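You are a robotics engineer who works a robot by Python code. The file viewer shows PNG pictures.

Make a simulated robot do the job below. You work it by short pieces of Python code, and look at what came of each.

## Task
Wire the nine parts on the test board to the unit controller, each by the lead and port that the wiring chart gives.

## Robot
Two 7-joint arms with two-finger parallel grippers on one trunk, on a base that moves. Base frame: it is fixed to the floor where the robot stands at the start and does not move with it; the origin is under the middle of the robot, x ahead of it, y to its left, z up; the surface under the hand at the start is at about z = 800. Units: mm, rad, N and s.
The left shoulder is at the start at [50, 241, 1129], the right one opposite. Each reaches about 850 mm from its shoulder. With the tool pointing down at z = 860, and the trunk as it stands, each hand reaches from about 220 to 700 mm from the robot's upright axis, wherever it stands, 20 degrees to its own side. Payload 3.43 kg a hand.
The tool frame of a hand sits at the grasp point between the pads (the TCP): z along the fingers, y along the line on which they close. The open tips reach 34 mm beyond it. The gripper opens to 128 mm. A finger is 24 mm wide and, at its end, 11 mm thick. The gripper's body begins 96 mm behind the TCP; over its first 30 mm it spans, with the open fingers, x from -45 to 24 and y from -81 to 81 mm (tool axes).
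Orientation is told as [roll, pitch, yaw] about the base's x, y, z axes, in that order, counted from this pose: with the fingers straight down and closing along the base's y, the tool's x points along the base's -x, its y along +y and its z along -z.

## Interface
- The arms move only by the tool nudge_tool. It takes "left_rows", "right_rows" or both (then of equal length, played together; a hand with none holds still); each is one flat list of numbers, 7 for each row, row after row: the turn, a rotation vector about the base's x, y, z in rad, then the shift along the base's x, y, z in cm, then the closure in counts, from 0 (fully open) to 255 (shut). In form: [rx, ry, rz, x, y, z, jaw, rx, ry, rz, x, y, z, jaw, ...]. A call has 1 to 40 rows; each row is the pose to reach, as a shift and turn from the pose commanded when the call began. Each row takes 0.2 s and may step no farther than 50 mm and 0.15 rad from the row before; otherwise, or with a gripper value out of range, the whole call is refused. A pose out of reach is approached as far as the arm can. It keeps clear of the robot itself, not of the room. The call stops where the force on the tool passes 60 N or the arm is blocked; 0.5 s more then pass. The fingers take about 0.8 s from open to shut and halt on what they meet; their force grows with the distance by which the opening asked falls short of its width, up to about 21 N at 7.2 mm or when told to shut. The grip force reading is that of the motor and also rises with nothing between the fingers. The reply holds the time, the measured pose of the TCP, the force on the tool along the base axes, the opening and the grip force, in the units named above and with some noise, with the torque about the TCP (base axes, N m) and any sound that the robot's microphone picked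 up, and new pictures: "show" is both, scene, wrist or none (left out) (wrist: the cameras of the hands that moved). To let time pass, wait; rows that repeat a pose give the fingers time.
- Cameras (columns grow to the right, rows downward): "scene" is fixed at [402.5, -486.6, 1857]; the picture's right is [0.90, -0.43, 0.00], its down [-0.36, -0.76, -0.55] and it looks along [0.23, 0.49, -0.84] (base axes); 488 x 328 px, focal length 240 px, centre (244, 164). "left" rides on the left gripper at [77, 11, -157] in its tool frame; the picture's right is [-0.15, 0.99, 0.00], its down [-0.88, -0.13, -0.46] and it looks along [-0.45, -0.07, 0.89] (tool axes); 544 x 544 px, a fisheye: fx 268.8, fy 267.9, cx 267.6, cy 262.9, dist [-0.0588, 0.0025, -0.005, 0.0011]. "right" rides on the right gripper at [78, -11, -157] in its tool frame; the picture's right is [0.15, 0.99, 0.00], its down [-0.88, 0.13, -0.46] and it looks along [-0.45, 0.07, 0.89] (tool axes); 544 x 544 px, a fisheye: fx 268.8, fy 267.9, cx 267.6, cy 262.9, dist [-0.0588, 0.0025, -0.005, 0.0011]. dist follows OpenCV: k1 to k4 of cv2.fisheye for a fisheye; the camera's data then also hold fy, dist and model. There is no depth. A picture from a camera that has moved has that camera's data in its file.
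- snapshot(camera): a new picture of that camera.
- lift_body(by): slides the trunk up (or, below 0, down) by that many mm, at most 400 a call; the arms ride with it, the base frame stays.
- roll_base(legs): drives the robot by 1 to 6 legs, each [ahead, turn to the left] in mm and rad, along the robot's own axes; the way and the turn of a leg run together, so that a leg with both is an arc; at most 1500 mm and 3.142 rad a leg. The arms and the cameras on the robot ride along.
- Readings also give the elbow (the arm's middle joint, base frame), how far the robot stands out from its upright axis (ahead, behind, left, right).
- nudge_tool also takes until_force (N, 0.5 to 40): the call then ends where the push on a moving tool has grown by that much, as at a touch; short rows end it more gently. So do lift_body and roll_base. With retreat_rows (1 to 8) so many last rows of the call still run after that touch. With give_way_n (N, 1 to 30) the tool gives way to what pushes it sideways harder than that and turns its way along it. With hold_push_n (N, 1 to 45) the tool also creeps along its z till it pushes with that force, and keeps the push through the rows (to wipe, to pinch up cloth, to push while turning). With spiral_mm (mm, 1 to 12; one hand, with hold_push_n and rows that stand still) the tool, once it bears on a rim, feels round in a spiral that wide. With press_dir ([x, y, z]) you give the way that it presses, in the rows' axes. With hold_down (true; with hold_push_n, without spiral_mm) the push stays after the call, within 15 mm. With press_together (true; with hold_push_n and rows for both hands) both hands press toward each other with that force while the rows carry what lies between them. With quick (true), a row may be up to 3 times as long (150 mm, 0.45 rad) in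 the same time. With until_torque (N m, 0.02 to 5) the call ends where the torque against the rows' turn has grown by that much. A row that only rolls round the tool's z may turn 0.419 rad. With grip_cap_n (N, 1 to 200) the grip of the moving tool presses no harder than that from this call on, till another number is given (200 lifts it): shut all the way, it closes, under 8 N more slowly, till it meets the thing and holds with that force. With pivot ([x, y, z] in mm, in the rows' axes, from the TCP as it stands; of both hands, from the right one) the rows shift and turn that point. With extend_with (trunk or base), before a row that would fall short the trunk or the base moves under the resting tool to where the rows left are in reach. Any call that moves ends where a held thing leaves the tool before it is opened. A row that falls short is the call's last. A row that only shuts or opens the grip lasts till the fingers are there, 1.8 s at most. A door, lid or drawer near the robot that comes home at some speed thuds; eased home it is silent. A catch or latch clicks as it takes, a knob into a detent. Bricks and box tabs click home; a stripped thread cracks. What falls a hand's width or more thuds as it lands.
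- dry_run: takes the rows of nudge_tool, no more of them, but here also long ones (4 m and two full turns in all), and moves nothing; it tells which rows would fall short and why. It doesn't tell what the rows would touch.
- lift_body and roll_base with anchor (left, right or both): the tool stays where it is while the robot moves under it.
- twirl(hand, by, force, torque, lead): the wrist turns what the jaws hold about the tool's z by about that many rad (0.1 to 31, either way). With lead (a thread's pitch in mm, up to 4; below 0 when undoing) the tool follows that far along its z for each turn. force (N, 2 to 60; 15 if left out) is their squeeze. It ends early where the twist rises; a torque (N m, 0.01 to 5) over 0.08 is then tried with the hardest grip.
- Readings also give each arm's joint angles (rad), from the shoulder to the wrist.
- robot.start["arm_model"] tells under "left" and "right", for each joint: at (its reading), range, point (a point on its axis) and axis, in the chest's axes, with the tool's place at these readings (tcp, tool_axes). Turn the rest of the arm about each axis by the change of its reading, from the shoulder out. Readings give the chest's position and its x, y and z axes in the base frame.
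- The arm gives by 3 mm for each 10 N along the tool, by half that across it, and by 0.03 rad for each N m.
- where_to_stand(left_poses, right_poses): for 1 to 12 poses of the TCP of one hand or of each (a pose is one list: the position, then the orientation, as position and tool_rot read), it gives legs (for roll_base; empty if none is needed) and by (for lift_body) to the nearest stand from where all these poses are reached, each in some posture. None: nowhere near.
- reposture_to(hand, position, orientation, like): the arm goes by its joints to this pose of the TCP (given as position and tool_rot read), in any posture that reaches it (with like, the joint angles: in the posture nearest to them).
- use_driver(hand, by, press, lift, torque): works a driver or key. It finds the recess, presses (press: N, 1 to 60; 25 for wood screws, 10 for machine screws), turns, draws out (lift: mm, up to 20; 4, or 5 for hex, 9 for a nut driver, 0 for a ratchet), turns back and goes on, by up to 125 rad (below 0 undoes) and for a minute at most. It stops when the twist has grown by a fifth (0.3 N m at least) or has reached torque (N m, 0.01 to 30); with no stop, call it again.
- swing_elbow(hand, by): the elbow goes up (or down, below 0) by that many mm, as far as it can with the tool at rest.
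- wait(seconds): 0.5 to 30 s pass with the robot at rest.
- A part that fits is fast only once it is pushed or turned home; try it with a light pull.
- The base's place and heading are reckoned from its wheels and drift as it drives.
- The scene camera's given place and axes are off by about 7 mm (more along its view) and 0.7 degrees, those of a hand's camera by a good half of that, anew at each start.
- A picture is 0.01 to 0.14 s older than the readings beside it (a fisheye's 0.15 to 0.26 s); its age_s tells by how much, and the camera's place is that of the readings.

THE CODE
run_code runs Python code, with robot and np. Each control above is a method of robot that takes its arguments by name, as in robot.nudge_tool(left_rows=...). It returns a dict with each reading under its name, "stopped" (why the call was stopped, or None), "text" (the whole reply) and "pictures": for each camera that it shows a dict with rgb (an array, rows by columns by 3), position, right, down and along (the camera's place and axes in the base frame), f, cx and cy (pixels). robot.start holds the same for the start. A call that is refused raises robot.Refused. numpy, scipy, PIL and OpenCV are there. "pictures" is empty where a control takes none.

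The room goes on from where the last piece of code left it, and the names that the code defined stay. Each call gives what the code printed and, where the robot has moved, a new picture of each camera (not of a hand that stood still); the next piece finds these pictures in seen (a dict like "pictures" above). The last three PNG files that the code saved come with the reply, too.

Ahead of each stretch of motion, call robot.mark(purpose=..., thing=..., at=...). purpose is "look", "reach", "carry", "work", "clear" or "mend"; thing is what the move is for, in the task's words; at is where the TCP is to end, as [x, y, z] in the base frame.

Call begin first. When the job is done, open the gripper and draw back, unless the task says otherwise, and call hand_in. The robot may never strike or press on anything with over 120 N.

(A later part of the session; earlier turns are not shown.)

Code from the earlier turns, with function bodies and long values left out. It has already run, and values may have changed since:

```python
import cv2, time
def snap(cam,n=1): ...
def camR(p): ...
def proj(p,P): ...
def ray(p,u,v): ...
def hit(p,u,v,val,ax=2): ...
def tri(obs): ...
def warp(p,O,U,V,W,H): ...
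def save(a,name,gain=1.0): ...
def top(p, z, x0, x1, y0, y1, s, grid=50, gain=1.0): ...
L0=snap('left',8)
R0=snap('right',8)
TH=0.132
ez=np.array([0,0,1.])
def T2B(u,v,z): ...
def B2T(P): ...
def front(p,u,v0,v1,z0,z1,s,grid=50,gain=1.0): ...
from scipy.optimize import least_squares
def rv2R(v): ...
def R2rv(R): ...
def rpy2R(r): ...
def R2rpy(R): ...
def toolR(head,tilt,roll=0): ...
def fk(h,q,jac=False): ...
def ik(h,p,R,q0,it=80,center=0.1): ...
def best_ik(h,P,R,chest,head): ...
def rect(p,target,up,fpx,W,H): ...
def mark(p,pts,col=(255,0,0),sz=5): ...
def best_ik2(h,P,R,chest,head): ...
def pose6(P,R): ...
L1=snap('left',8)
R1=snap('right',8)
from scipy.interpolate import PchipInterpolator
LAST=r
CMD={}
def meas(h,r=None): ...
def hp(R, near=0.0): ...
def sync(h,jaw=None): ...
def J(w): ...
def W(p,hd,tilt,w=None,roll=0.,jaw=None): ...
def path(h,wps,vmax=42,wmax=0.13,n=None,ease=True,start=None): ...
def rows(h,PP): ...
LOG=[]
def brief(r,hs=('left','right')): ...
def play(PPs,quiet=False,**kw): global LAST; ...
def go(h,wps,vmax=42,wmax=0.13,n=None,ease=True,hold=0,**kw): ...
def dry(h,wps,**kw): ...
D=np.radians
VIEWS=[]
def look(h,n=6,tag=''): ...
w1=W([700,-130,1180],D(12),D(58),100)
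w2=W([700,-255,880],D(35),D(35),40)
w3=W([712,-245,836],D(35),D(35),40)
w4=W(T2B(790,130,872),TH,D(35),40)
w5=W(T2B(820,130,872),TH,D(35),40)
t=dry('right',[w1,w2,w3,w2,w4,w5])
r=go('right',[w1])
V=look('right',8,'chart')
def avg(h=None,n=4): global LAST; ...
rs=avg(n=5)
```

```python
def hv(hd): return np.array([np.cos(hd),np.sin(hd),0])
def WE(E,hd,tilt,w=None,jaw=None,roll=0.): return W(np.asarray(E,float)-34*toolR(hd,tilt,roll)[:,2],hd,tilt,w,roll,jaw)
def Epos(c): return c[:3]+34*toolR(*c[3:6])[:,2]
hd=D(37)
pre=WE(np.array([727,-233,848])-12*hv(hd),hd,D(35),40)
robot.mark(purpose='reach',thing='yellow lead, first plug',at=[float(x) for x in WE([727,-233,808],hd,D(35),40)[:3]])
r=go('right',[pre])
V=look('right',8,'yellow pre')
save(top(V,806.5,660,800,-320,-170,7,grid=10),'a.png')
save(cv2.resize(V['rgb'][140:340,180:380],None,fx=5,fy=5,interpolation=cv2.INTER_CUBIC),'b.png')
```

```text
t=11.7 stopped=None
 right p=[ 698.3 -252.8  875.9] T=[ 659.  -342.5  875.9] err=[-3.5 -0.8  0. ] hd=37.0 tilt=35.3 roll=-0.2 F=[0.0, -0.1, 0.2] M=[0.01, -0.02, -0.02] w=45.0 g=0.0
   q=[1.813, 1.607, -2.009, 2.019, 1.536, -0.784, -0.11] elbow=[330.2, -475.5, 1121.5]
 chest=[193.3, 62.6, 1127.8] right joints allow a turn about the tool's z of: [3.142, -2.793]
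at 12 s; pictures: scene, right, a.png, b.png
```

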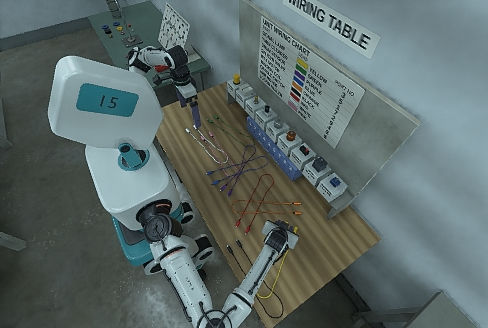

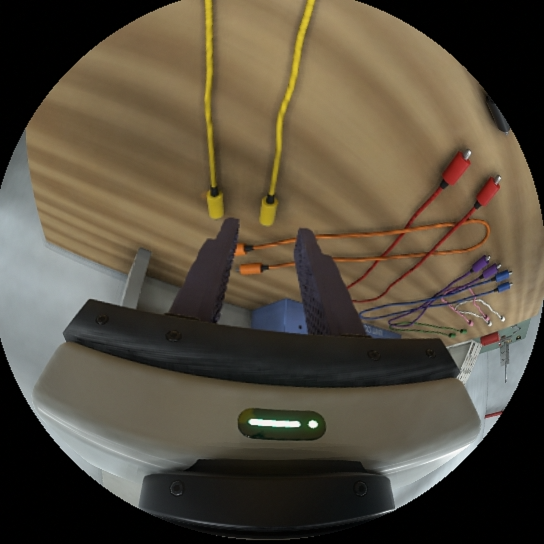

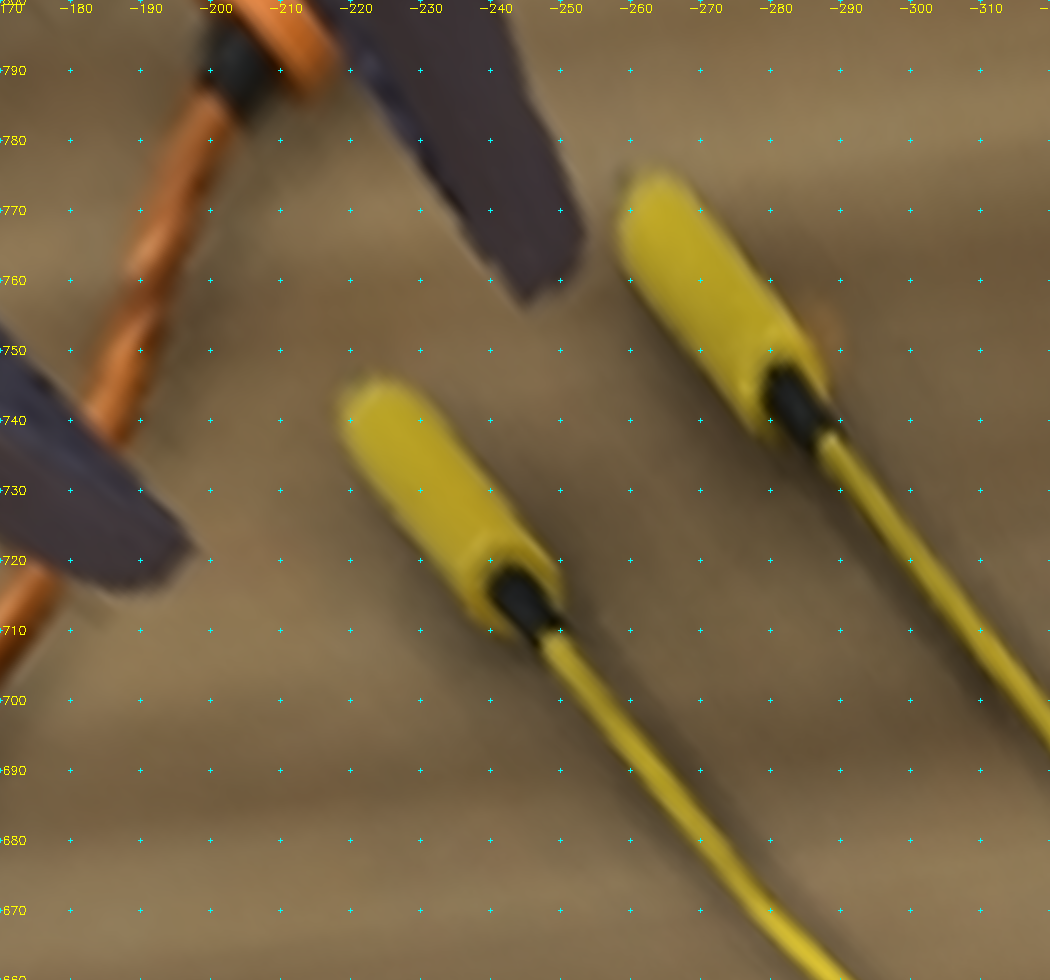

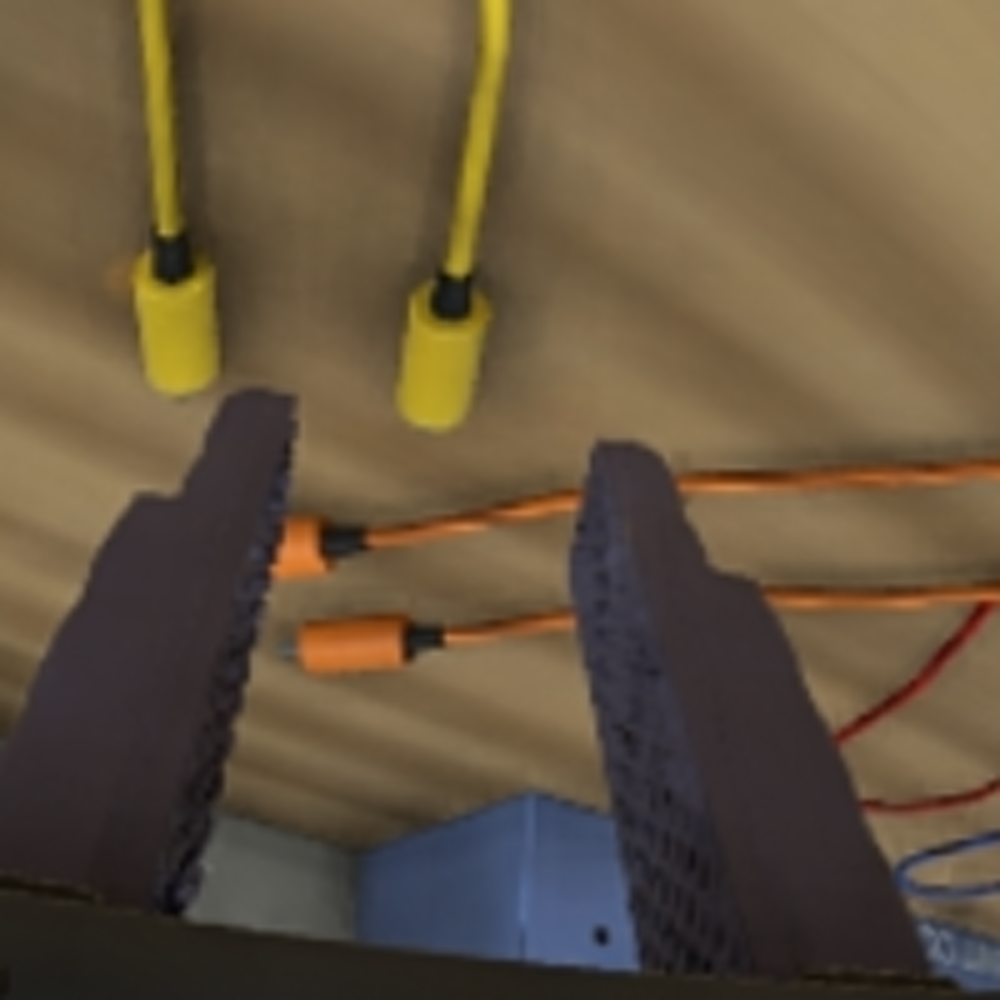

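```python
rs=avg(n=1); brief(LAST,['right'])
V2=look('right',8,'yellow pre2')
NOM={}
for h,sg in [('left',1),('right',-1)]:
    al=np.array([-0.4515,-0.0667*sg,0.8898]); rt=np.array([-0.1465*sg,0.9892,0.]); al/=np.linalg.norm(al); rt-=al*(rt@al); rt/=np.linalg.norm(rt)
    NOM[h]=(np.array([78,11.5*sg,-156.]),np.array([rt,np.cross(al,rt),al]))
HE={'left':np.zeros(6),'right':np.zeros(6)}
def camof(h,P,R,he=None,base=None):
    he=HE[h] if he is None else he
    c,M=NOM[h]; M=M@rv2R(he[3:]).T@R.T
    p=dict(base) if base is not None else dict(f=268.8,fy=267.9,cx=267.6,cy=262.9,dist=L0['dist'],model='fisheye')
    p.update(position=P+R@(c+he[:3]),right=M[0],down=M[1],along=M[2]); return p
def toolcam(V): return camof(V['hand'],np.zeros(3),np.eye(3),base=V)
def zoom(p,c,half,s,pts=None,gain=1.0,col=(255,0,0)):
    x0=int(round(c[0]))-half; y0=int(round(c[1]))-half
    jj,ii=np.meshgrid(np.arange(2*half*s),np.arange(2*half*s))
    a=cv2.remap(p['rgb'].astype(np.float32),(x0+jj/s).astype(np.float32),(y0+ii/s).astype(np.float32),cv2.INTER_CUBIC)
    a=np.clip(a*gain,0,255).astype(np.uint8).copy()
    if pts is not None:
        for uv in np.asarray(pts).reshape(-1,2): cv2.circle(a,(int(round((uv[0]-x0)*s)),int(round((uv[1]-y0)*s))),1,col,-1)
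    cv2.putText(a,f'{x0},{y0}',(2,12),0,0.45,(255,255,0),1)
    return a
ims=[]
for V_ in [R0,R1,VIEWS[2],V2]:
    col=[]
    for sg in [-1,1]:
        tc=toolcam(V_); w=V_['w']
        pts=proj(tc,[[12,sg*w/2,34],[-12,sg*w/2,34],[12,sg*(w/2+11),34]]+[[12,sg*w/2,z] for z in range(-30,34,4)]+[[-12,sg*w/2,z] for z in range(-30,34,4)])
        col.append(zoom(V_,(pts[0]+pts[1])/2+[0,4],25,8,pts,1.5))
    ims.append(np.vstack(col))
save(np.hstack(ims),'a.png')
```

```text
t=12.2 stopped=None
 right p=[ 698.2 -252.8  875.9] T=[ 658.9 -342.5  875.9] err=[-3.6 -0.8  0. ] hd=37.0 tilt=35.3 roll=-0.2 F=[ 0.3  0.1 -0.4] M=[ 0.03 -0.03  0.  ] w=39.8 g=0.1
   q=[ 1.813  1.607 -2.011  2.019  1.536 -0.784 -0.11 ] elbow=[ 330.2 -475.5 1121.5]
 chest=[ 193.3   62.6 1127.8] left_mean force: [0.04, 0.21, 0.09] | right_mean force: [0.43, -0.19, -0.35]
at 12 s; pictures: scene, right, a.png
```

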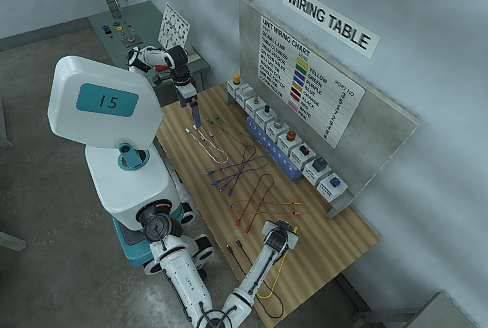

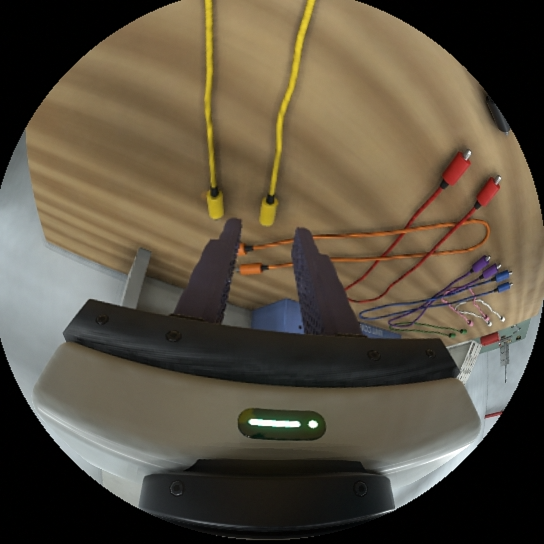

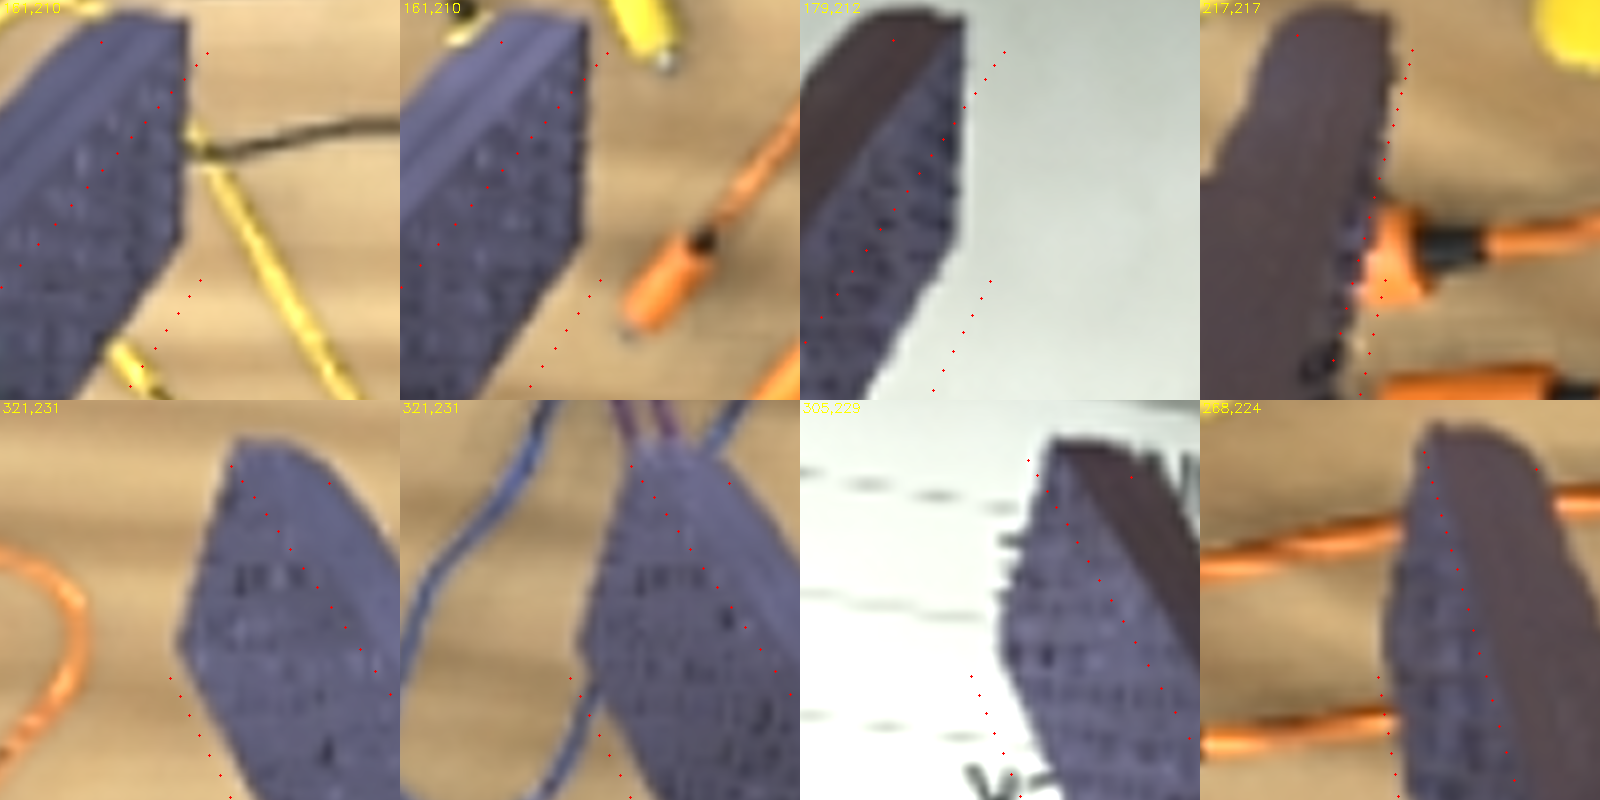

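```python
from scipy import ndimage as ndi
def gray(p): return p['rgb']@np.array([0.3,0.5,0.2],np.float32)
def blob(p,uv,search=4,rad=3.2,g=None):
    g=gray(p) if g is None else g
    x,y=int(round(uv[0])),int(round(uv[1])); m=search+int(rad)+5
    if x<m or y<m or x>=g.shape[1]-m or y>=g.shape[0]-m: return None
    pa=g[y-m:y+m+1,x-m:x+m+1]; dg=ndi.gaussian_filter(pa,rad*0.9)-ndi.gaussian_filter(pa,rad*0.35)
    yy,xx=np.mgrid[-m:m+1,-m:m+1]; dg[np.hypot(xx,yy)>search]=-1e9
    i,j=np.unravel_index(np.argmax(dg),dg.shape); c=np.array([j-m,i-m],float)
    for it in range(5):
        rr=np.hypot(xx-c[0],yy-c[1]); ring=pa[(rr>rad)&(rr<rad+1.8)]; bg=np.median(ring)
        w=np.clip(bg*0.93-pa,0,None)*np.clip(rad+0.5-rr,0,1)
        if w.sum()<1e-6: return None
        c=np.array([(w*xx).sum(),(w*yy).sum()])/w.sum()
    return np.array([x,y])+c, 1-pa[rr<rad].min()/bg, ring.std()/bg, bg
# board: x,y of port 5, heading, z of ports, pitch, part du, dv, dz, pitch
BD=np.array([*T2B(857,47,0)[:2],0.136,842,44,0,0,106,95.])
def sock(name,bd=None):
    bd=BD if bd is None else bd; i=int(name[1]); e1=hv(bd[2]); e2=hv(bd[2]+np.pi/2); o=np.array([bd[0],bd[1],bd[3]])
    if name[0]=='c': return o+e2*bd[4]*(5-i)
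    return o+e1*bd[5]+e2*(bd[6]+bd[8]*(5-i))+ez*bd[7]
NAMES=['c%d'%i for i in range(1,10)]+['p%d'%i for i in range(1,10)]
def findsock(p,names,search=4,rad=None,bd=None):
    out={}; g=gray(p)
    for n in names:
        X=sock(n,bd); uv=proj(p,X); d=np.linalg.norm(X-p['position'])
        b=blob(p,uv,search,rad or max(2.2,268*3.2/d+1.3),g)
        if b is not None and b[1]>0.2 and b[2]<0.16 and b[3]>45: out[n]=b[0]
    return out
VC=VIEWS[2]
VC['obs']=findsock(VC,NAMES); R1['obs']=findsock(R1,['c4','c5','c6','c7','c8','c9','p5','p6','p7','p8','p9']); L1['obs']=findsock(L1,NAMES[:8],4)
for p in [VC,R1,L1]: print({k:np.round(v-proj(p,sock(k)),1).tolist() for k,v in p['obs'].items()})
TP={'yA':[713,-245,806.5],'yB':[740,-283,806.5],'oA':[811,-158,806.5],'oB':[791,-201,806.5],'rA':[550,-129,806.5],'rB':[577,-175,806.5]}
ims=[]
for p in [R1,VC,V2]:
    p.setdefault('obs',{}); p['tp']={}; row=[]
    for k,X in TP.items():
        uv=proj(p,X); d=np.linalg.norm(X-p['position']); b=blob(p,uv,5,268*4/d+1.2,p['rgb'][...,0]*1.0)
        if b is not None: p['tp'][k]=b[0]
        row.append(zoom(p,uv,16,8,[b[0]] if b else None,col=(0,255,255)))
    ims.append(np.hstack(row))
save(np.vstack(ims),'a.png')
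```

```text
{'c1': [0.5, -0.4], 'c2': [0.4, -0.5], 'c3': [0.2, -0.4], 'c4': [0.2, -0.4], 'c5': [-0.0, -0.4], 'c6': [-0.0, -0.3], 'c7': [-0.1, -0.2], 'c8': [-0.2, -0.1], 'c9': [-0.3, -0.0], 'p1': [0.9, -0.2], 'p2': [0.7, -0.3], 'p3': [0.4, -0.4], 'p4': [0.1, -0.5], 'p5': [-0.2, -0.4], 'p6': [-0.4, -0.3], 'p7': [-0.5, -0.0], 'p8': [-0.2, 0.3], 'p9': [0.2, 0.6]}
{'c4': [-0.8, -0.3], 'c5': [-1.0, -0.3], 'c6': [-0.9, 0.1], 'c7': [-0.9, -0.2], 'c8': [-0.9, 0.2], 'c9': [-1.0, 0.3], 'p5': [-1.0, 0.2], 'p6': [-1.1, 0.3], 'p7': [-1.1, 0.6], 'p8': [-0.9, 0.8]}
{'c1': [0.4, -2.1], 'c2': [0.3, -2.0], 'c3': [0.5, -1.9], 'c4': [0.3, -1.7], 'c5': [0.4, -1.8]}
at 12 s; pictures: a.png
```

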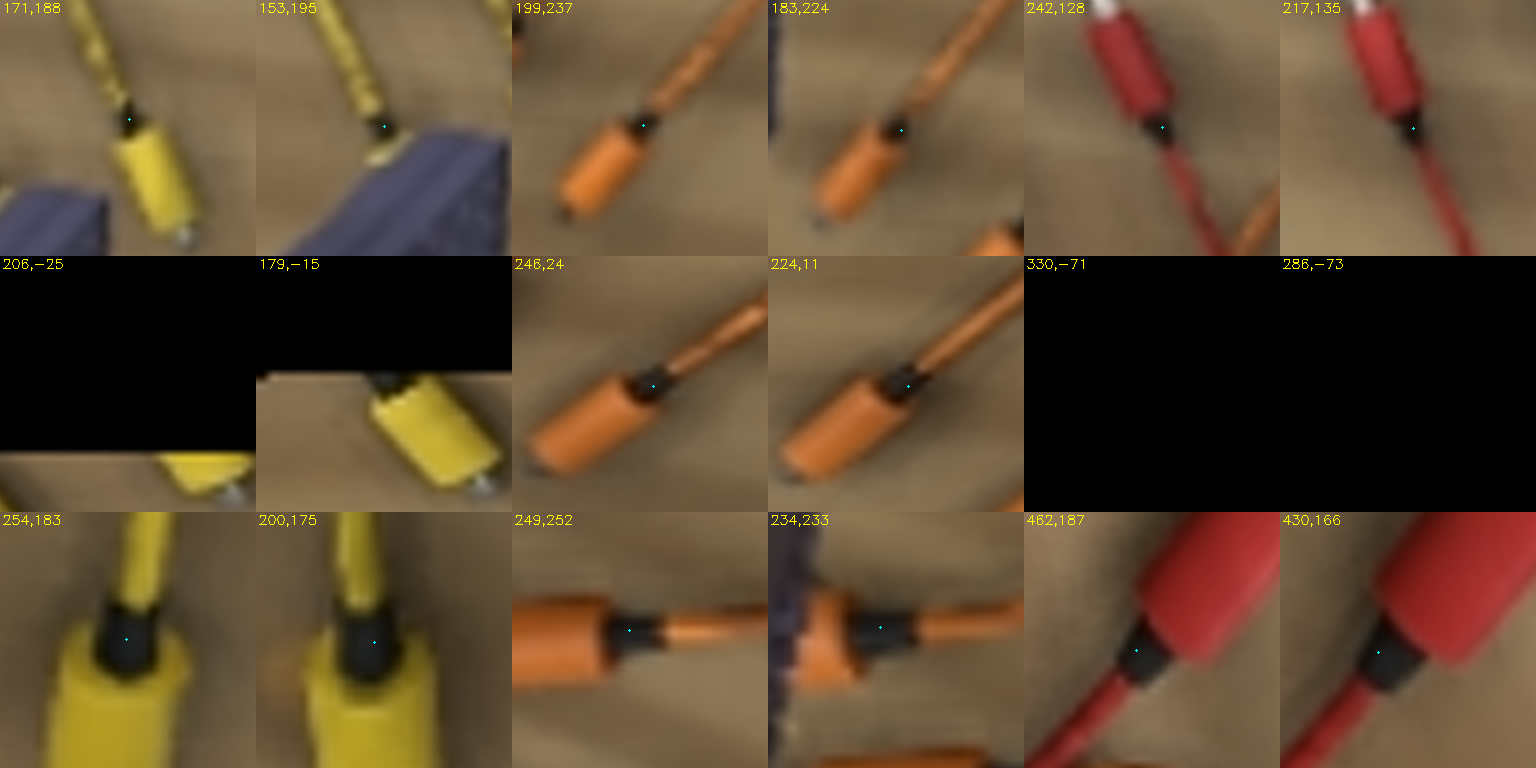

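```python
V2['obs']={'c9':blob(V2,(180+601/5,140+935/5),3,3.5)[0]} if False else {}
V2['tp']['rA']=np.array([462+(1142-1024)/8,187+(655-512)/8]); V2['tp']['rB']=np.array([430+(1388-1280)/8,166+(660-512)/8]); V2['tp']['yB']=np.array([200+(368-256)/8,175+(642-512)/8]); V2['tp']['oA']=np.array([249+(636-512)/8,252+(633-512)/8]); V2['tp']['oB']=np.array([234+(884-768)/8,233+(630-512)/8])
V2['obs']={'c9':np.array([180+601/5-0.4,140+935/5-0.4])}
FING={'right':[(128,-1,12,(184.4,212.4)),(128,-1,-12,(183.9,240.0)),(128,1,12,(350.75,235.75)),(128,1,-12,(343.1,261.6)),(39.8,-1,12,(240.75,219.1)),(39.8,1,12,(297.0,227.1))],'left':[]}
def BA(views,tps,usefing=True,verbose=True,sp=1.0,sr=0.003,fixgeo=False):
    keys=list(tps); n=len(views)
    def unpack(x):
        return dict(left=x[:6],right=x[6:12]),x[12:21],x[21],x[22:25],x[25:25+2*len(keys)].reshape(-1,2),x[25+2*len(keys):].reshape(n,6)
    def res(x,parts=False):
        he,bd,zt,fg,tp,dv=unpack(x); out=[]; info=[]
        for V,d in zip(views,dv):
            c=camof(V['hand'],V['tcp']+d[:3],rv2R(d[3:])@V['Rt'],he[V['hand']])
            a=[];b=[]
            if V.get('obs'): a=(proj(c,[sock(k,bd) for k in V['obs']])-np.array(list(V['obs'].values()))).ravel(); out.append(a/0.15)
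            ks=[k for k in V.get('tp',{}) if k in keys]
            if ks: b=(proj(c,[[*tp[keys.index(k)],zt] for k in ks])-np.array([V['tp'][k] for k in ks])).ravel(); out.append(b/0.5)
            out.append(np.r_[d[:3]/sp,d[3:]/sr]); info.append((a,b))
        for h in FING:
            if usefing and FING[h]:
                c=camof(h,np.zeros(3),np.eye(3),he[h])
                a=(proj(c,[[xx+fg[2],sg*(w/2+fg[0]),34+fg[1]] for w,sg,xx,uv in FING[h]])-np.array([f[3] for f in FING[h]])).ravel(); out.append(a/0.4); info.append((a,[]))
            out.append(np.r_[he[h][:3]/2.5,he[h][3:]/0.006])
        out.append([fg[0]/2,fg[1]/0.7,fg[2]/0.3,(bd[4]-44)/0.02,(bd[5])/10,bd[6]/3])
        return info if parts else np.concatenate(out)
    x0=np.r_[HE['left'],HE['right'],BD,807,0,0,0,np.array([tps[k][:2] for k in keys]).ravel(),np.zeros(6*n)]
    s=least_squares(res,x0,x_scale='jac',loss='soft_l1',f_scale=2.5); he,bd,zt,fg,tp,dv=unpack(s.x)
    sd=np.sqrt(np.diag(np.linalg.pinv(s.jac.T@s.jac)))
    if verbose:
        np.set_printoptions(suppress=True,linewidth=200)
        for i,h in enumerate(['left','right']): print(h,np.round(he[h],4),'+-',np.round(sd[6*i:6*i+6],4))
        print('bd',np.round(bd,4),'+-',np.round(sd[12:21],3),'T',B2T(sock('c5',bd))); print('zt',zt,sd[21],'fg',fg,sd[22:25])
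        inf=res(s.x,True)
        for V,d,(a,b) in zip(views,dv,inf): print(V['tag'],np.round(d,4),'rms',np.round(np.sqrt(np.mean(np.square(a))),2) if len(a) else '',np.round(b,1))
        for a,b in inf[len(views):]: print('fing',np.round(a,1))
        print({k:np.round(t,1).tolist() for k,t in zip(keys,tp)})
    return he,bd,zt,fg,dict(zip(keys,tp)),dv
o=BA([R1,VC,V2,L1],TP,False); print()
o=BA([R1,VC,V2,L1],TP,True)
```

```text
left [-0.8624  0.6826 -1.5997  0.0005 -0.0064 -0.0034] +- [2.1157 2.2106 2.0442 0.0039 0.0046 0.0041]
right [-0.1099  0.1373  0.3535  0.0026 -0.0061 -0.0028] +- [1.4574 2.0781 1.4832 0.0024 0.0034 0.0029]
bd [846.2788 160.2928   0.1466 844.1924  43.9988   0.8508   0.7794 105.3489  95.2812] +- [1.932 2.048 0.003 1.651 0.02  0.888 0.707 0.68  0.266] T [860.01402055  47.51368721 844.1924072 ]
zt 805.2407929424388 1.6475315120793723 fg [-0. -0. -0.] [2.  0.7 0.3]
high [ 0.1364  0.3735 -0.3828  0.0005 -0.0005  0.0012] rms 0.08 [ 0.1  0.3  0.1  0.5  0.  -0.  -0.5 -0.1  0.1  0.2  0.1 -0. ]
chart [-0.1205 -0.1796  0.3048  0.0005  0.0008 -0.0003] rms 0.03 [ 0.1 -0.3 -0.2 -0.3]
yellow pre2 [-0.1352 -0.3207 -0.1724  0.     -0.002  -0.0005] rms 0.02 [ 0.  -0.2  0.1 -0.2 -0.2  0.2  0.2  0.7  0.  -0.2 -0.  -0.1]
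high [ 0.1192  0.1279  0.2491 -0.0001 -0.0011  0.0008] rms 0.05 []
{'yA': [716.3, -242.6], 'yB': [745.1, -281.7], 'oA': [816.4, -154.7], 'oB': [796.2, -198.2], 'rA': [552.5, -125.3], 'rB': [580.4, -171.7]}

left [-0.6655  1.0519 -2.4616 -0.0003 -0.008  -0.0033] +- [2.0783 2.1534 2.0768 0.0037 0.0045 0.0039]
right [-1.1909  1.4689 -1.1766  0.0029 -0.0066 -0.0016] +- [0.7429 0.5788 1.025  0.0023 0.0032 0.0021]
bd [846.5164 161.1947   0.1453 845.9804  43.9977   0.9122   0.8683 105.2706  95.3117] +- [1.443 0.928 0.003 1.132 0.02  0.838 0.67  0.652 0.252] T [860.36825564  48.37648657 845.9803936 ]
zt 806.9198606226046 1.1392454983036833 fg [1.60383633 0.401973   0.06322464] [0.26248148 0.6753838  0.29518576]
high [-0.6218  0.2875 -0.1717  0.0007  0.0007  0.0012] rms 0.08 [ 0.1  0.2  0.   0.4  0.  -0.  -0.5 -0.1  0.2  0.1  0.1 -0.1]
chart [ 0.3655 -0.1422  0.1495 -0.0004  0.0003 -0.0008] rms 0.03 [ 0.1 -0.3 -0.2 -0.2]
yellow pre2 [ 0.1622 -0.3267 -0.3475 -0.0005 -0.0019 -0.0006] rms 0.02 [ 0.  -0.1  0.1 -0.2 -0.2  0.1  0.2  0.7 -0.  -0.2 -0.1 -0. ]
high [ 0.0801  0.1807  0.3702  0.0001 -0.0014  0.0007] rms 0.05 []
fing [ 0.3 -0.2 -0.2  0.5 -0.1 -0.  -0.   0.6 -0.  -0.3  0.1 -0.3]
{'yA': [716.0, -241.5], 'yB': [744.8, -280.7], 'oA': [816.3, -153.7], 'oB': [796.0, -197.2], 'rA': [552.3, -123.9], 'rB': [580.2, -170.4]}
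at 12 s; pictures: none, as the robot has not moved
```

```python
HE=o[0]; BD=o[1]; TH=float(BD[2]); eu=hv(TH); ev=hv(TH+np.pi/2)
def cam(V,d=None):
    d=V.get('dv',np.zeros(6)) if d is None else d
    return camof(V['hand'],V['tcp']+d[:3],rv2R(d[3:])@V['Rt'],base=V)
for V_,d in zip([R1,VC,V2,L1],o[5]): V_['dv']=d
PR,PL=7.0,28.0
def axis(hd,pit=0.): return np.array([np.cos(hd)*np.cos(pit),np.sin(hd)*np.cos(pit),np.sin(pit)])
def sil(c,C,ax,r,L,ns=9):
    # 3D points of the outline of a cylinder (centre C) seen from camera c
    v=c['position']-C; t=v@ax; vp=v-ax*t; dd=np.linalg.norm(vp); e1=vp/dd; e2=np.cross(ax,e1); ph=np.arccos(min(1,r/dd))
    pts=[];nrm=[];lab=[]
    for sg in [-1,1]:
        n=e1*np.cos(ph)+sg*e2*np.sin(ph)
        for s in np.linspace(-0.42,0.42,ns): pts.append(C+ax*L*s+r*n); nrm.append(n); lab.append(('side',sg,s))
    for sg in [-1,1]:
        facing=(t*sg>L/2)
        for a in np.linspace(-1.25,1.25,ns):
            an=a+np.pi if facing else a
            n=e1*np.cos(an)+e2*np.sin(an); P=C+ax*sg*L/2+r*n; tg=np.cross(ax,n); m=np.cross(tg,P-c['position']); m/=np.linalg.norm(m)
            if m@(P-C)<0: m=-m
            pts.append(P); nrm.append(m); lab.append(('end',sg,a,facing))
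    return np.array(pts),np.array(nrm),lab
def edges(c,pts,nrm,rng):
    uv=proj(c,pts); n=proj(c,pts+nrm*0.2)-uv; n/=np.linalg.norm(n,axis=1)[:,None]
    ts=np.arange(-rng-1,rng+1.01,0.25); xy=(uv[:,None]+n[:,None]*ts[None,:,None]).astype(np.float32)
    pr=np.stack([ndi.map_coordinates(c['rgb'][...,k],[xy[...,1],xy[...,0]],order=3,prefilter=False,mode='nearest') for k in range(3)],-1)
    g=np.linalg.norm(pr[:,4:]-pr[:,:-4],axis=2); tt=ts[2:-2]; out=[];wt=[]
    for gi in g:
        k=np.argmax(gi*np.exp(-0.5*(tt/(rng*1.0))**2)); 
        while 0<k<len(tt)-1 and max(gi[k-1],gi[k+1])>gi[k]: k+=1 if gi[k+1]>gi[k-1] else -1
        if k in (0,len(tt)-1): out.append(0);wt.append(0);continue
        den=gi[k-1]-2*gi[k]+gi[k+1]; out.append(tt[k]+(0.125*(gi[k-1]-gi[k+1])/den if den<0 else 0)); wt.append(min(1,gi[k]/14))
    return uv+n*np.array(out)[:,None],n,np.array(wt)
def okpt(l):
    if l[0]=='side': return True
    if l[3]: return abs(l[2])>0.8       # end that faces the camera: pin or boot covers its middle
    return l[1]>0 or abs(l[2])>0.5
def fitplug(cs,C,hd,pit=0.,free=('x','y','hd'),r=None,L=None,ok=okpt,rngs=(4,3,2,1.5),show=True):
    par=dict(x=C[0],y=C[1],z=C[2],hd=hd,pit=pit,r=r or PR,L=L or PL)
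    def geo(c,p): return sil(c,np.array([p['x'],p['y'],p['z']]),axis(p['hd'],p['pit']),p['r'],p['L'])
    for rng in rngs:
        E=[]
        for c in cs:
            pts,nrm,lab=geo(c,par); e,n,w=edges(c,pts,nrm,rng); w=w*np.array([ok(l) for l in lab]); E.append((e,n,w))
        def res(x):
            p=dict(par); p.update(zip(free,x))
            return np.concatenate([((proj(c,geo(c,p)[0])-e)*n).sum(1)*w for c,(e,n,w) in zip(cs,E)])
        s=least_squares(res,[par[k] for k in free],loss='cauchy',f_scale=rng/5,x_scale='jac'); par.update(zip(free,s.x))
    par['rms']=float(np.sqrt(np.mean(s.fun[s.fun!=0]**2))); par['C']=np.array([par['x'],par['y'],par['z']])
    ims=[]
    for c,(e,n,w) in zip(cs,E):
        uv=proj(c,geo(c,par)[0]); cc=proj(c,par['C']); a=zoom(c,cc,30,8,uv)
        x0=int(round(cc[0]))-30;y0=int(round(cc[1]))-30
        for q,ww in zip(e,w):
            if ww>0: cv2.circle(a,(int(round((q[0]-x0)*8)),int(round((q[1]-y0)*8))),1,(0,255,255),-1)
        ims.append(a)
    par['im']=np.hstack(ims)
    if show: print({k:round(float(np.degrees(v) if k in('hd','pit') else v),2) for k,v in par.items() if k not in('im','C')})
    return par
c=cam(V2); fr=('x','y','hd','r','L')
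f1=fitplug([c,cam(R1)],[729,-231,807],D(38),free=fr)
f2=fitplug([c],[540,-138,807],D(-139),free=fr)
f3=fitplug([c],[832,-161,807],D(-25),free=fr)
f4=fitplug([c],[759,-271,807],D(36),free=fr)
save(np.vstack([np.hstack([f1['im'],f2['im']]),np.hstack([f3['im'],f4['im'],f4['im']*0])]),'a.png')
```

```text
{'x': 730.3, 'y': -230.43, 'z': 807.0, 'hd': 37.99, 'pit': 0.0, 'r': 6.66, 'L': 26.56, 'rms': 0.48}
{'x': 538.3, 'y': -136.03, 'z': 807.0, 'hd': -138.82, 'pit': 0.0, 'r': 6.82, 'L': 32.79, 'rms': 0.47}
{'x': 832.49, 'y': -162.41, 'z': 807.0, 'hd': -26.69, 'pit': 0.0, 'r': 6.99, 'L': 26.68, 'rms': 0.22}
{'x': 758.82, 'y': -270.01, 'z': 807.0, 'hd': 38.73, 'pit': 0.0, 'r': 6.99, 'L': 26.65, 'rms': 0.18}
at 12 s; pictures: a.png
```

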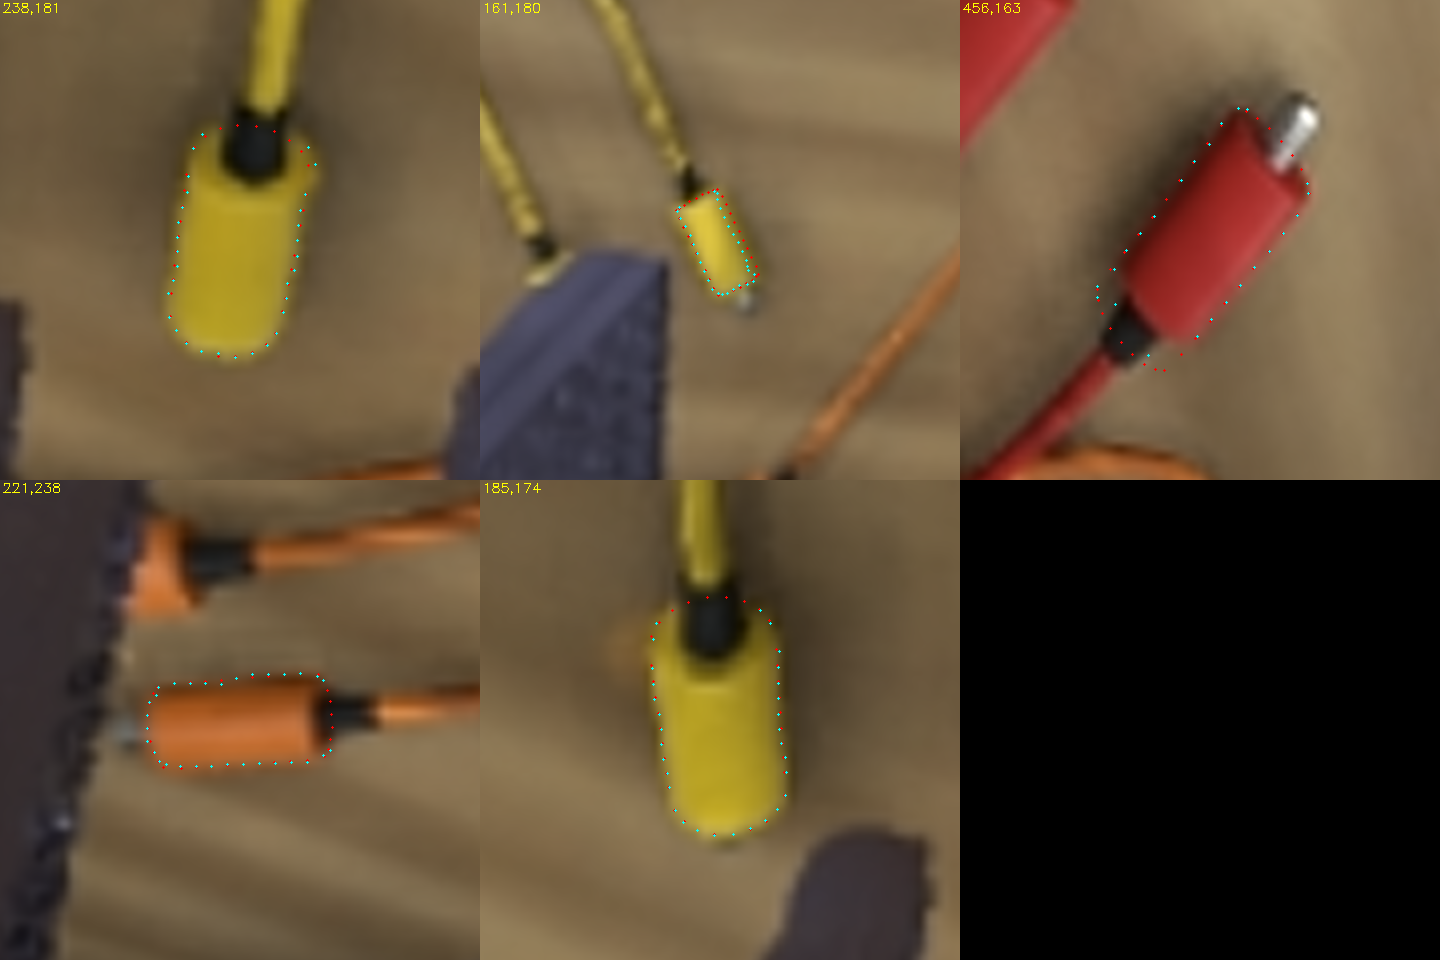

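```python
PR,PL=7.0,26.6
def off(h):
    p,R=meas(h); hd,t,ro=hp(R,CMD[h][3]); return np.r_[p-CMD[h][:3],0,0,0,0]
f=fitplug([cam(V2)],[730,-230.5,807],D(38)); PLUG=f
a=D(35); hd=f['hd']; Eg=np.r_[f['C'][:2],800.7+12*np.sin(a)]+0.5*hv(hd)
O=off('right'); print(O)
r=go('right',[WE(Eg+[0,0,14],hd,a,32)-O,WE(Eg+[0,0,2.5],hd,a,32)-O],vmax=14,hold=1)
V3=look('right',4,'yellow low')
c0=CMD['right'].copy()
PP=np.array([c0+np.r_[0,0,-0.5*k,0,0,0,0] for k in range(1,12)])
r=play({'right':PP},until_force=1.5)
print(Epos(CMD['right']),Eg)
```

```text
{'x': 729.75, 'y': -230.67, 'z': 807.0, 'hd': 36.96, 'pit': 0.0, 'r': 7.0, 'L': 26.6, 'rms': 0.38}
[-3.64170455 -0.84186457  0.04883049  0.          0.          0.          0.        ]
t=13.8 stopped=None
 right p=[ 717.4 -241.9  837.3] T=[ 674.8 -343.2  837.3] err=[-0.8 -0.7 -0.6] hd=37.0 tilt=35.1 roll=0.2 F=[0.2, 0.4, -0.1] M=[0.0, -0.01, 0.0] w=32.9 g=0.0
   q=[1.724, 1.496, -2.054, 1.936, 1.51, -0.646, -0.077] elbow=[362.5, -467.7, 1124.7]
 chest=[193.3, 62.6, 1127.8] right joints allow a turn about the tool's z of: [2.967, -2.793]
t=16.0 stopped=stopped in row 9 (right hand): the force on the tool changed by as much as was asked; the commanded pose now lies on the row's line, as far along as the tool got
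 right p=[ 718.  -242.1  836.2] T=[ 675.4 -343.5  836.2] err=[-0.2 -0.9  3.8] hd=37.0 tilt=35.1 roll=0.2 F=[-0.7, -0.3, 0.5] M=[0.0, -0.01, 0.02] w=32.9 g=0.1
   q=[1.717, 1.492, -2.058, 1.934, 1.504, -0.637, -0.075] elbow=[362.5, -467.7, 1124.7]
 chest=[193.3, 62.6, 1127.8] right joints allow a turn about the tool's z of: [2.967, -2.793] | stopped in row 9 (right hand): the force on the tool changed by as much as was asked; the commanded pose now lies on the row's line, as far along as the tool got
[ 733.55075325 -230.27917075  808.37120072] [ 730.14701578 -230.36524667  807.58291724]
at 16 s; pictures: scene, right
```

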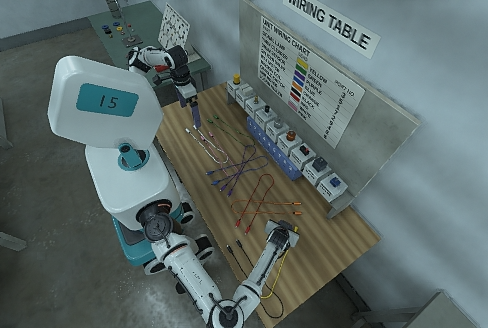

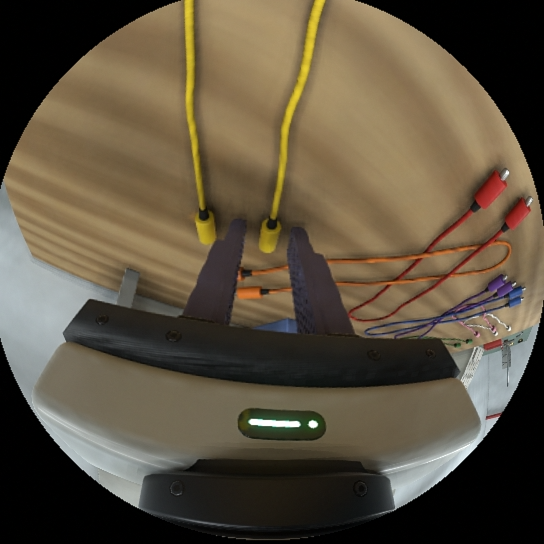

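```python
V4=look('right',6,'yellow touch')
f=fitplug([cam(V4)],[730,-230.5,807],D(38))
f3=fitplug([cam(V3)],[730,-230.5,807],D(38))
E=Epos(CMD['right']); print('plug rel. to E along/left/up',(f['C']-E)@hv(hd),(f['C']-E)@hv(hd+np.pi/2),(f['C']-E)[2])
save(np.hstack([f['im'],f3['im']]),'a.png')
for V_ in [V2,V3,V4]:
    g=fitplug([cam(V_)],[758.8,-270,807],D(38.7))
```

```text
{'x': 732.58, 'y': -229.34, 'z': 807.0, 'hd': 37.38, 'pit': 0.0, 'r': 7.0, 'L': 26.6, 'rms': 0.24}
{'x': 727.83, 'y': -232.47, 'z': 807.0, 'hd': 36.92, 'pit': 0.0, 'r': 7.0, 'L': 26.6, 'rms': 0.33}
plug rel. to E along/left/up -0.21025039889233207 1.3333742945705749 -1.3712007224957006
{'x': 758.81, 'y': -270.0, 'z': 807.0, 'hd': 38.65, 'pit': 0.0, 'r': 7.0, 'L': 26.6, 'rms': 0.18}
{'x': 755.88, 'y': -271.36, 'z': 807.0, 'hd': 38.46, 'pit': 0.0, 'r': 7.0, 'L': 26.6, 'rms': 0.37}
{'x': 761.69, 'y': -269.22, 'z': 807.0, 'hd': 38.22, 'pit': 0.0, 'r': 7.0, 'L': 26.6, 'rms': 0.22}
at 16 s; pictures: a.png
```

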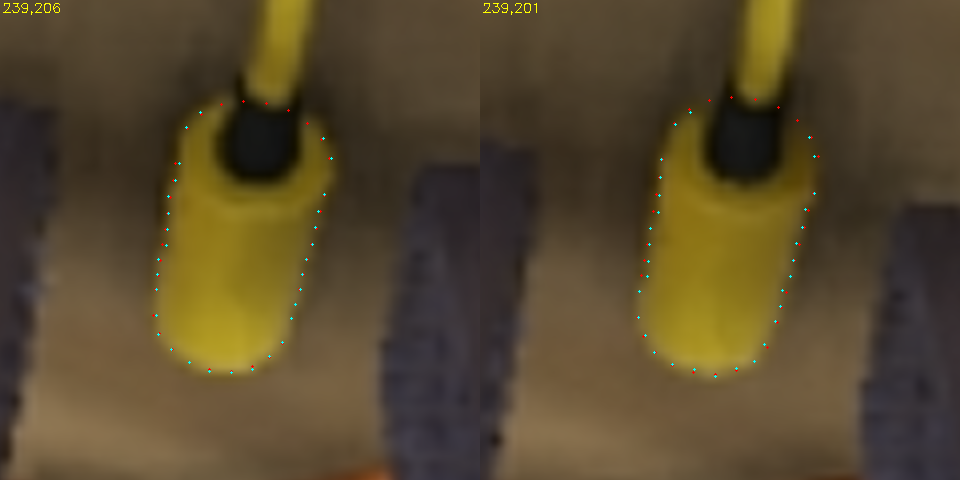

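```python
c0=CMD['right'].copy(); c1=c0+np.r_[-2.3*hv(hd)+1.2*hv(hd+np.pi/2)+0.3*ez,0,0,0,0]; c1[6]=J(24); c2=c1.copy(); c2[6]=255
r=play({'right':np.array([c1,c2,c2,c2])})
V5=look('right',6,'yellow gripped')
f=fitplug([cam(V5)],[731,-230,807],D(37))
g=fitplug([cam(V5)],[760,-270,807],D(38.7))
E=Epos(np.r_[meas('right')[0],hp(meas('right')[1])]); print(E,'plug rel. to E along/left/up',(f['C']-E)@hv(hd),(f['C']-E)@hv(hd+np.pi/2),(f['C']-E)[2])
save(np.hstack([f['im'],g['im']]),'a.png',1.3)
```

```text
t=17.5 stopped=None
 right p=[ 715.1 -240.7  835.1] T=[ 672.7 -341.7  835.1] err=[-0.3  1.8 -1.4] hd=37.0 tilt=35.1 roll=0.2 F=[-0.3, 0.6, -0.5] M=[-0.01, 0.01, 0.06] w=12.8 g=20.9
   q=[1.716, 1.499, -2.056, 1.941, 1.499, -0.639, -0.072] elbow=[360.9, -468.1, 1122.9]
 chest=[193.3, 62.6, 1127.8] left_mean force: [-0.12, 0.08, -0.05] | right_mean force: [0.13, -0.02, 0.03] | right joints allow a turn about the tool's z of: [2.967, -2.967]
{'x': 730.72, 'y': -228.65, 'z': 807.0, 'hd': 37.02, 'pit': 0.0, 'r': 7.0, 'L': 26.6, 'rms': 0.71}
{'x': 759.53, 'y': -268.42, 'z': 807.0, 'hd': 38.19, 'pit': 0.0, 'r': 7.0, 'L': 26.6, 'rms': 0.21}
[ 730.65075325 -228.87917075  807.27120072] plug rel. to E along/left/up 0.18913839724214038 0.14114100760336876 -0.27120072249567784
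at 18 s; pictures: scene, right, a.png
```

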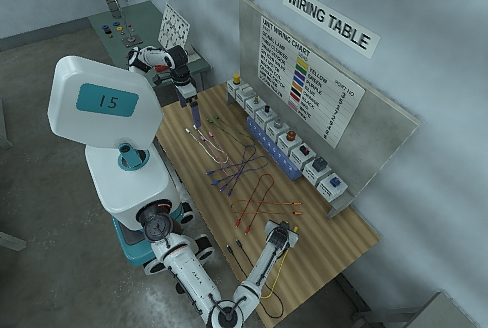

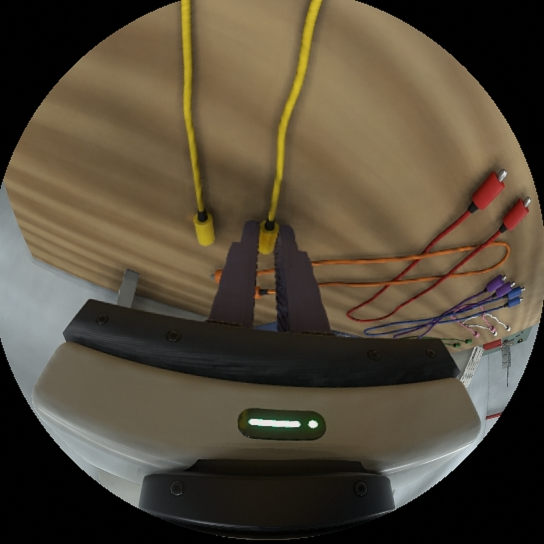

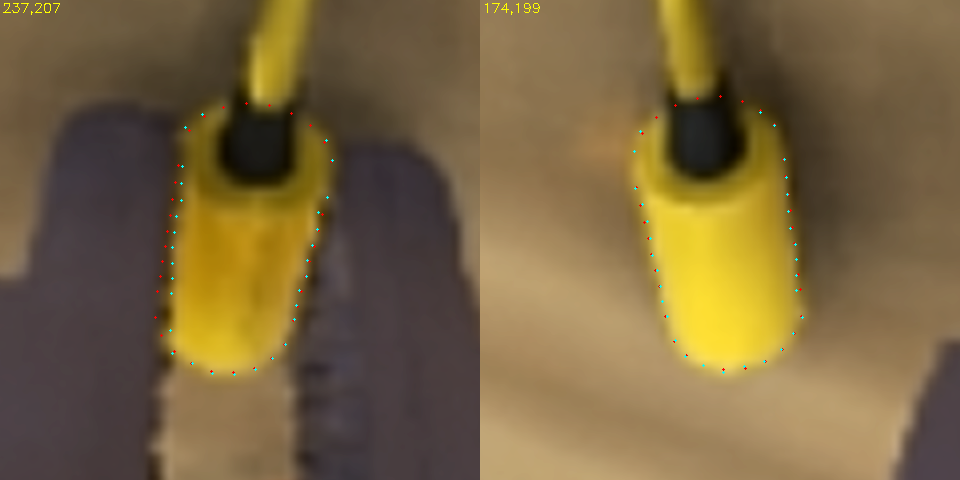

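```python
PIN=9.5
INH={'right':V5['Rt'].T@(f['C']-V5['tcp'])}; print(INH)
def preins(name,gap=15,a=D(35),dz=0.3):
    return WE(sock(name)-(PL/2+PIN+gap)*eu+dz*ez,TH,a,jaw=255)
c0=CMD['right'].copy(); up=c0.copy(); up[2]+=45; up[:2]+=[-3,8]
tgt=preins('c3'); mid=preins('c3',55); mid[2]+=18; mid[:3]-=60*ev
wps=[up,mid,preins('c3',28),tgt]
t=dry('right',wps,vmax=36)
if t.get('every row is in reach',None) is not None or 'every row is in reach' in t['text']:
    robot.mark(purpose='carry',thing='yellow lead to port 3',at=[float(x) for x in preins('c3',-PIN)[:3]])
    r=go('right',wps,vmax=36,hold=2)
    V6=look('right',6,'c3 pre')
    c=cam(V6); save(zoom(c,(268,245),70,7,proj(c,[sock(n) for n in NAMES]),1.2),'a.png')
```

```text
{'right': array([ 0.0012343 ,  0.14020659, 34.33103555])}
18 rows: every row is in reach
t=21.6 stopped=None
 right p=[774.5 241.8 871.9] T=[801.4 127.1 871.9] err=[-2.6  1.8 -2.2] hd=8.6 tilt=34.9 roll=-0.0 F=[0.1, -0.1, 0.0] M=[0.02, 0.01, 0.0] w=12.8 g=20.9
   q=[1.553, -0.136, -1.777, 1.119, 1.031, -1.23, 1.41] elbow=[570.9, -64.7, 1120.5]
 chest=[193.1, 63.1, 1129.8] left_mean force: [0.09, -0.04, -0.15] | right_mean force: [-0.05, 0.28, 0.02] | right joints allow a turn about the tool's z of: [1.92, -4.538]
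at 22 s; pictures: scene, right, a.png
```

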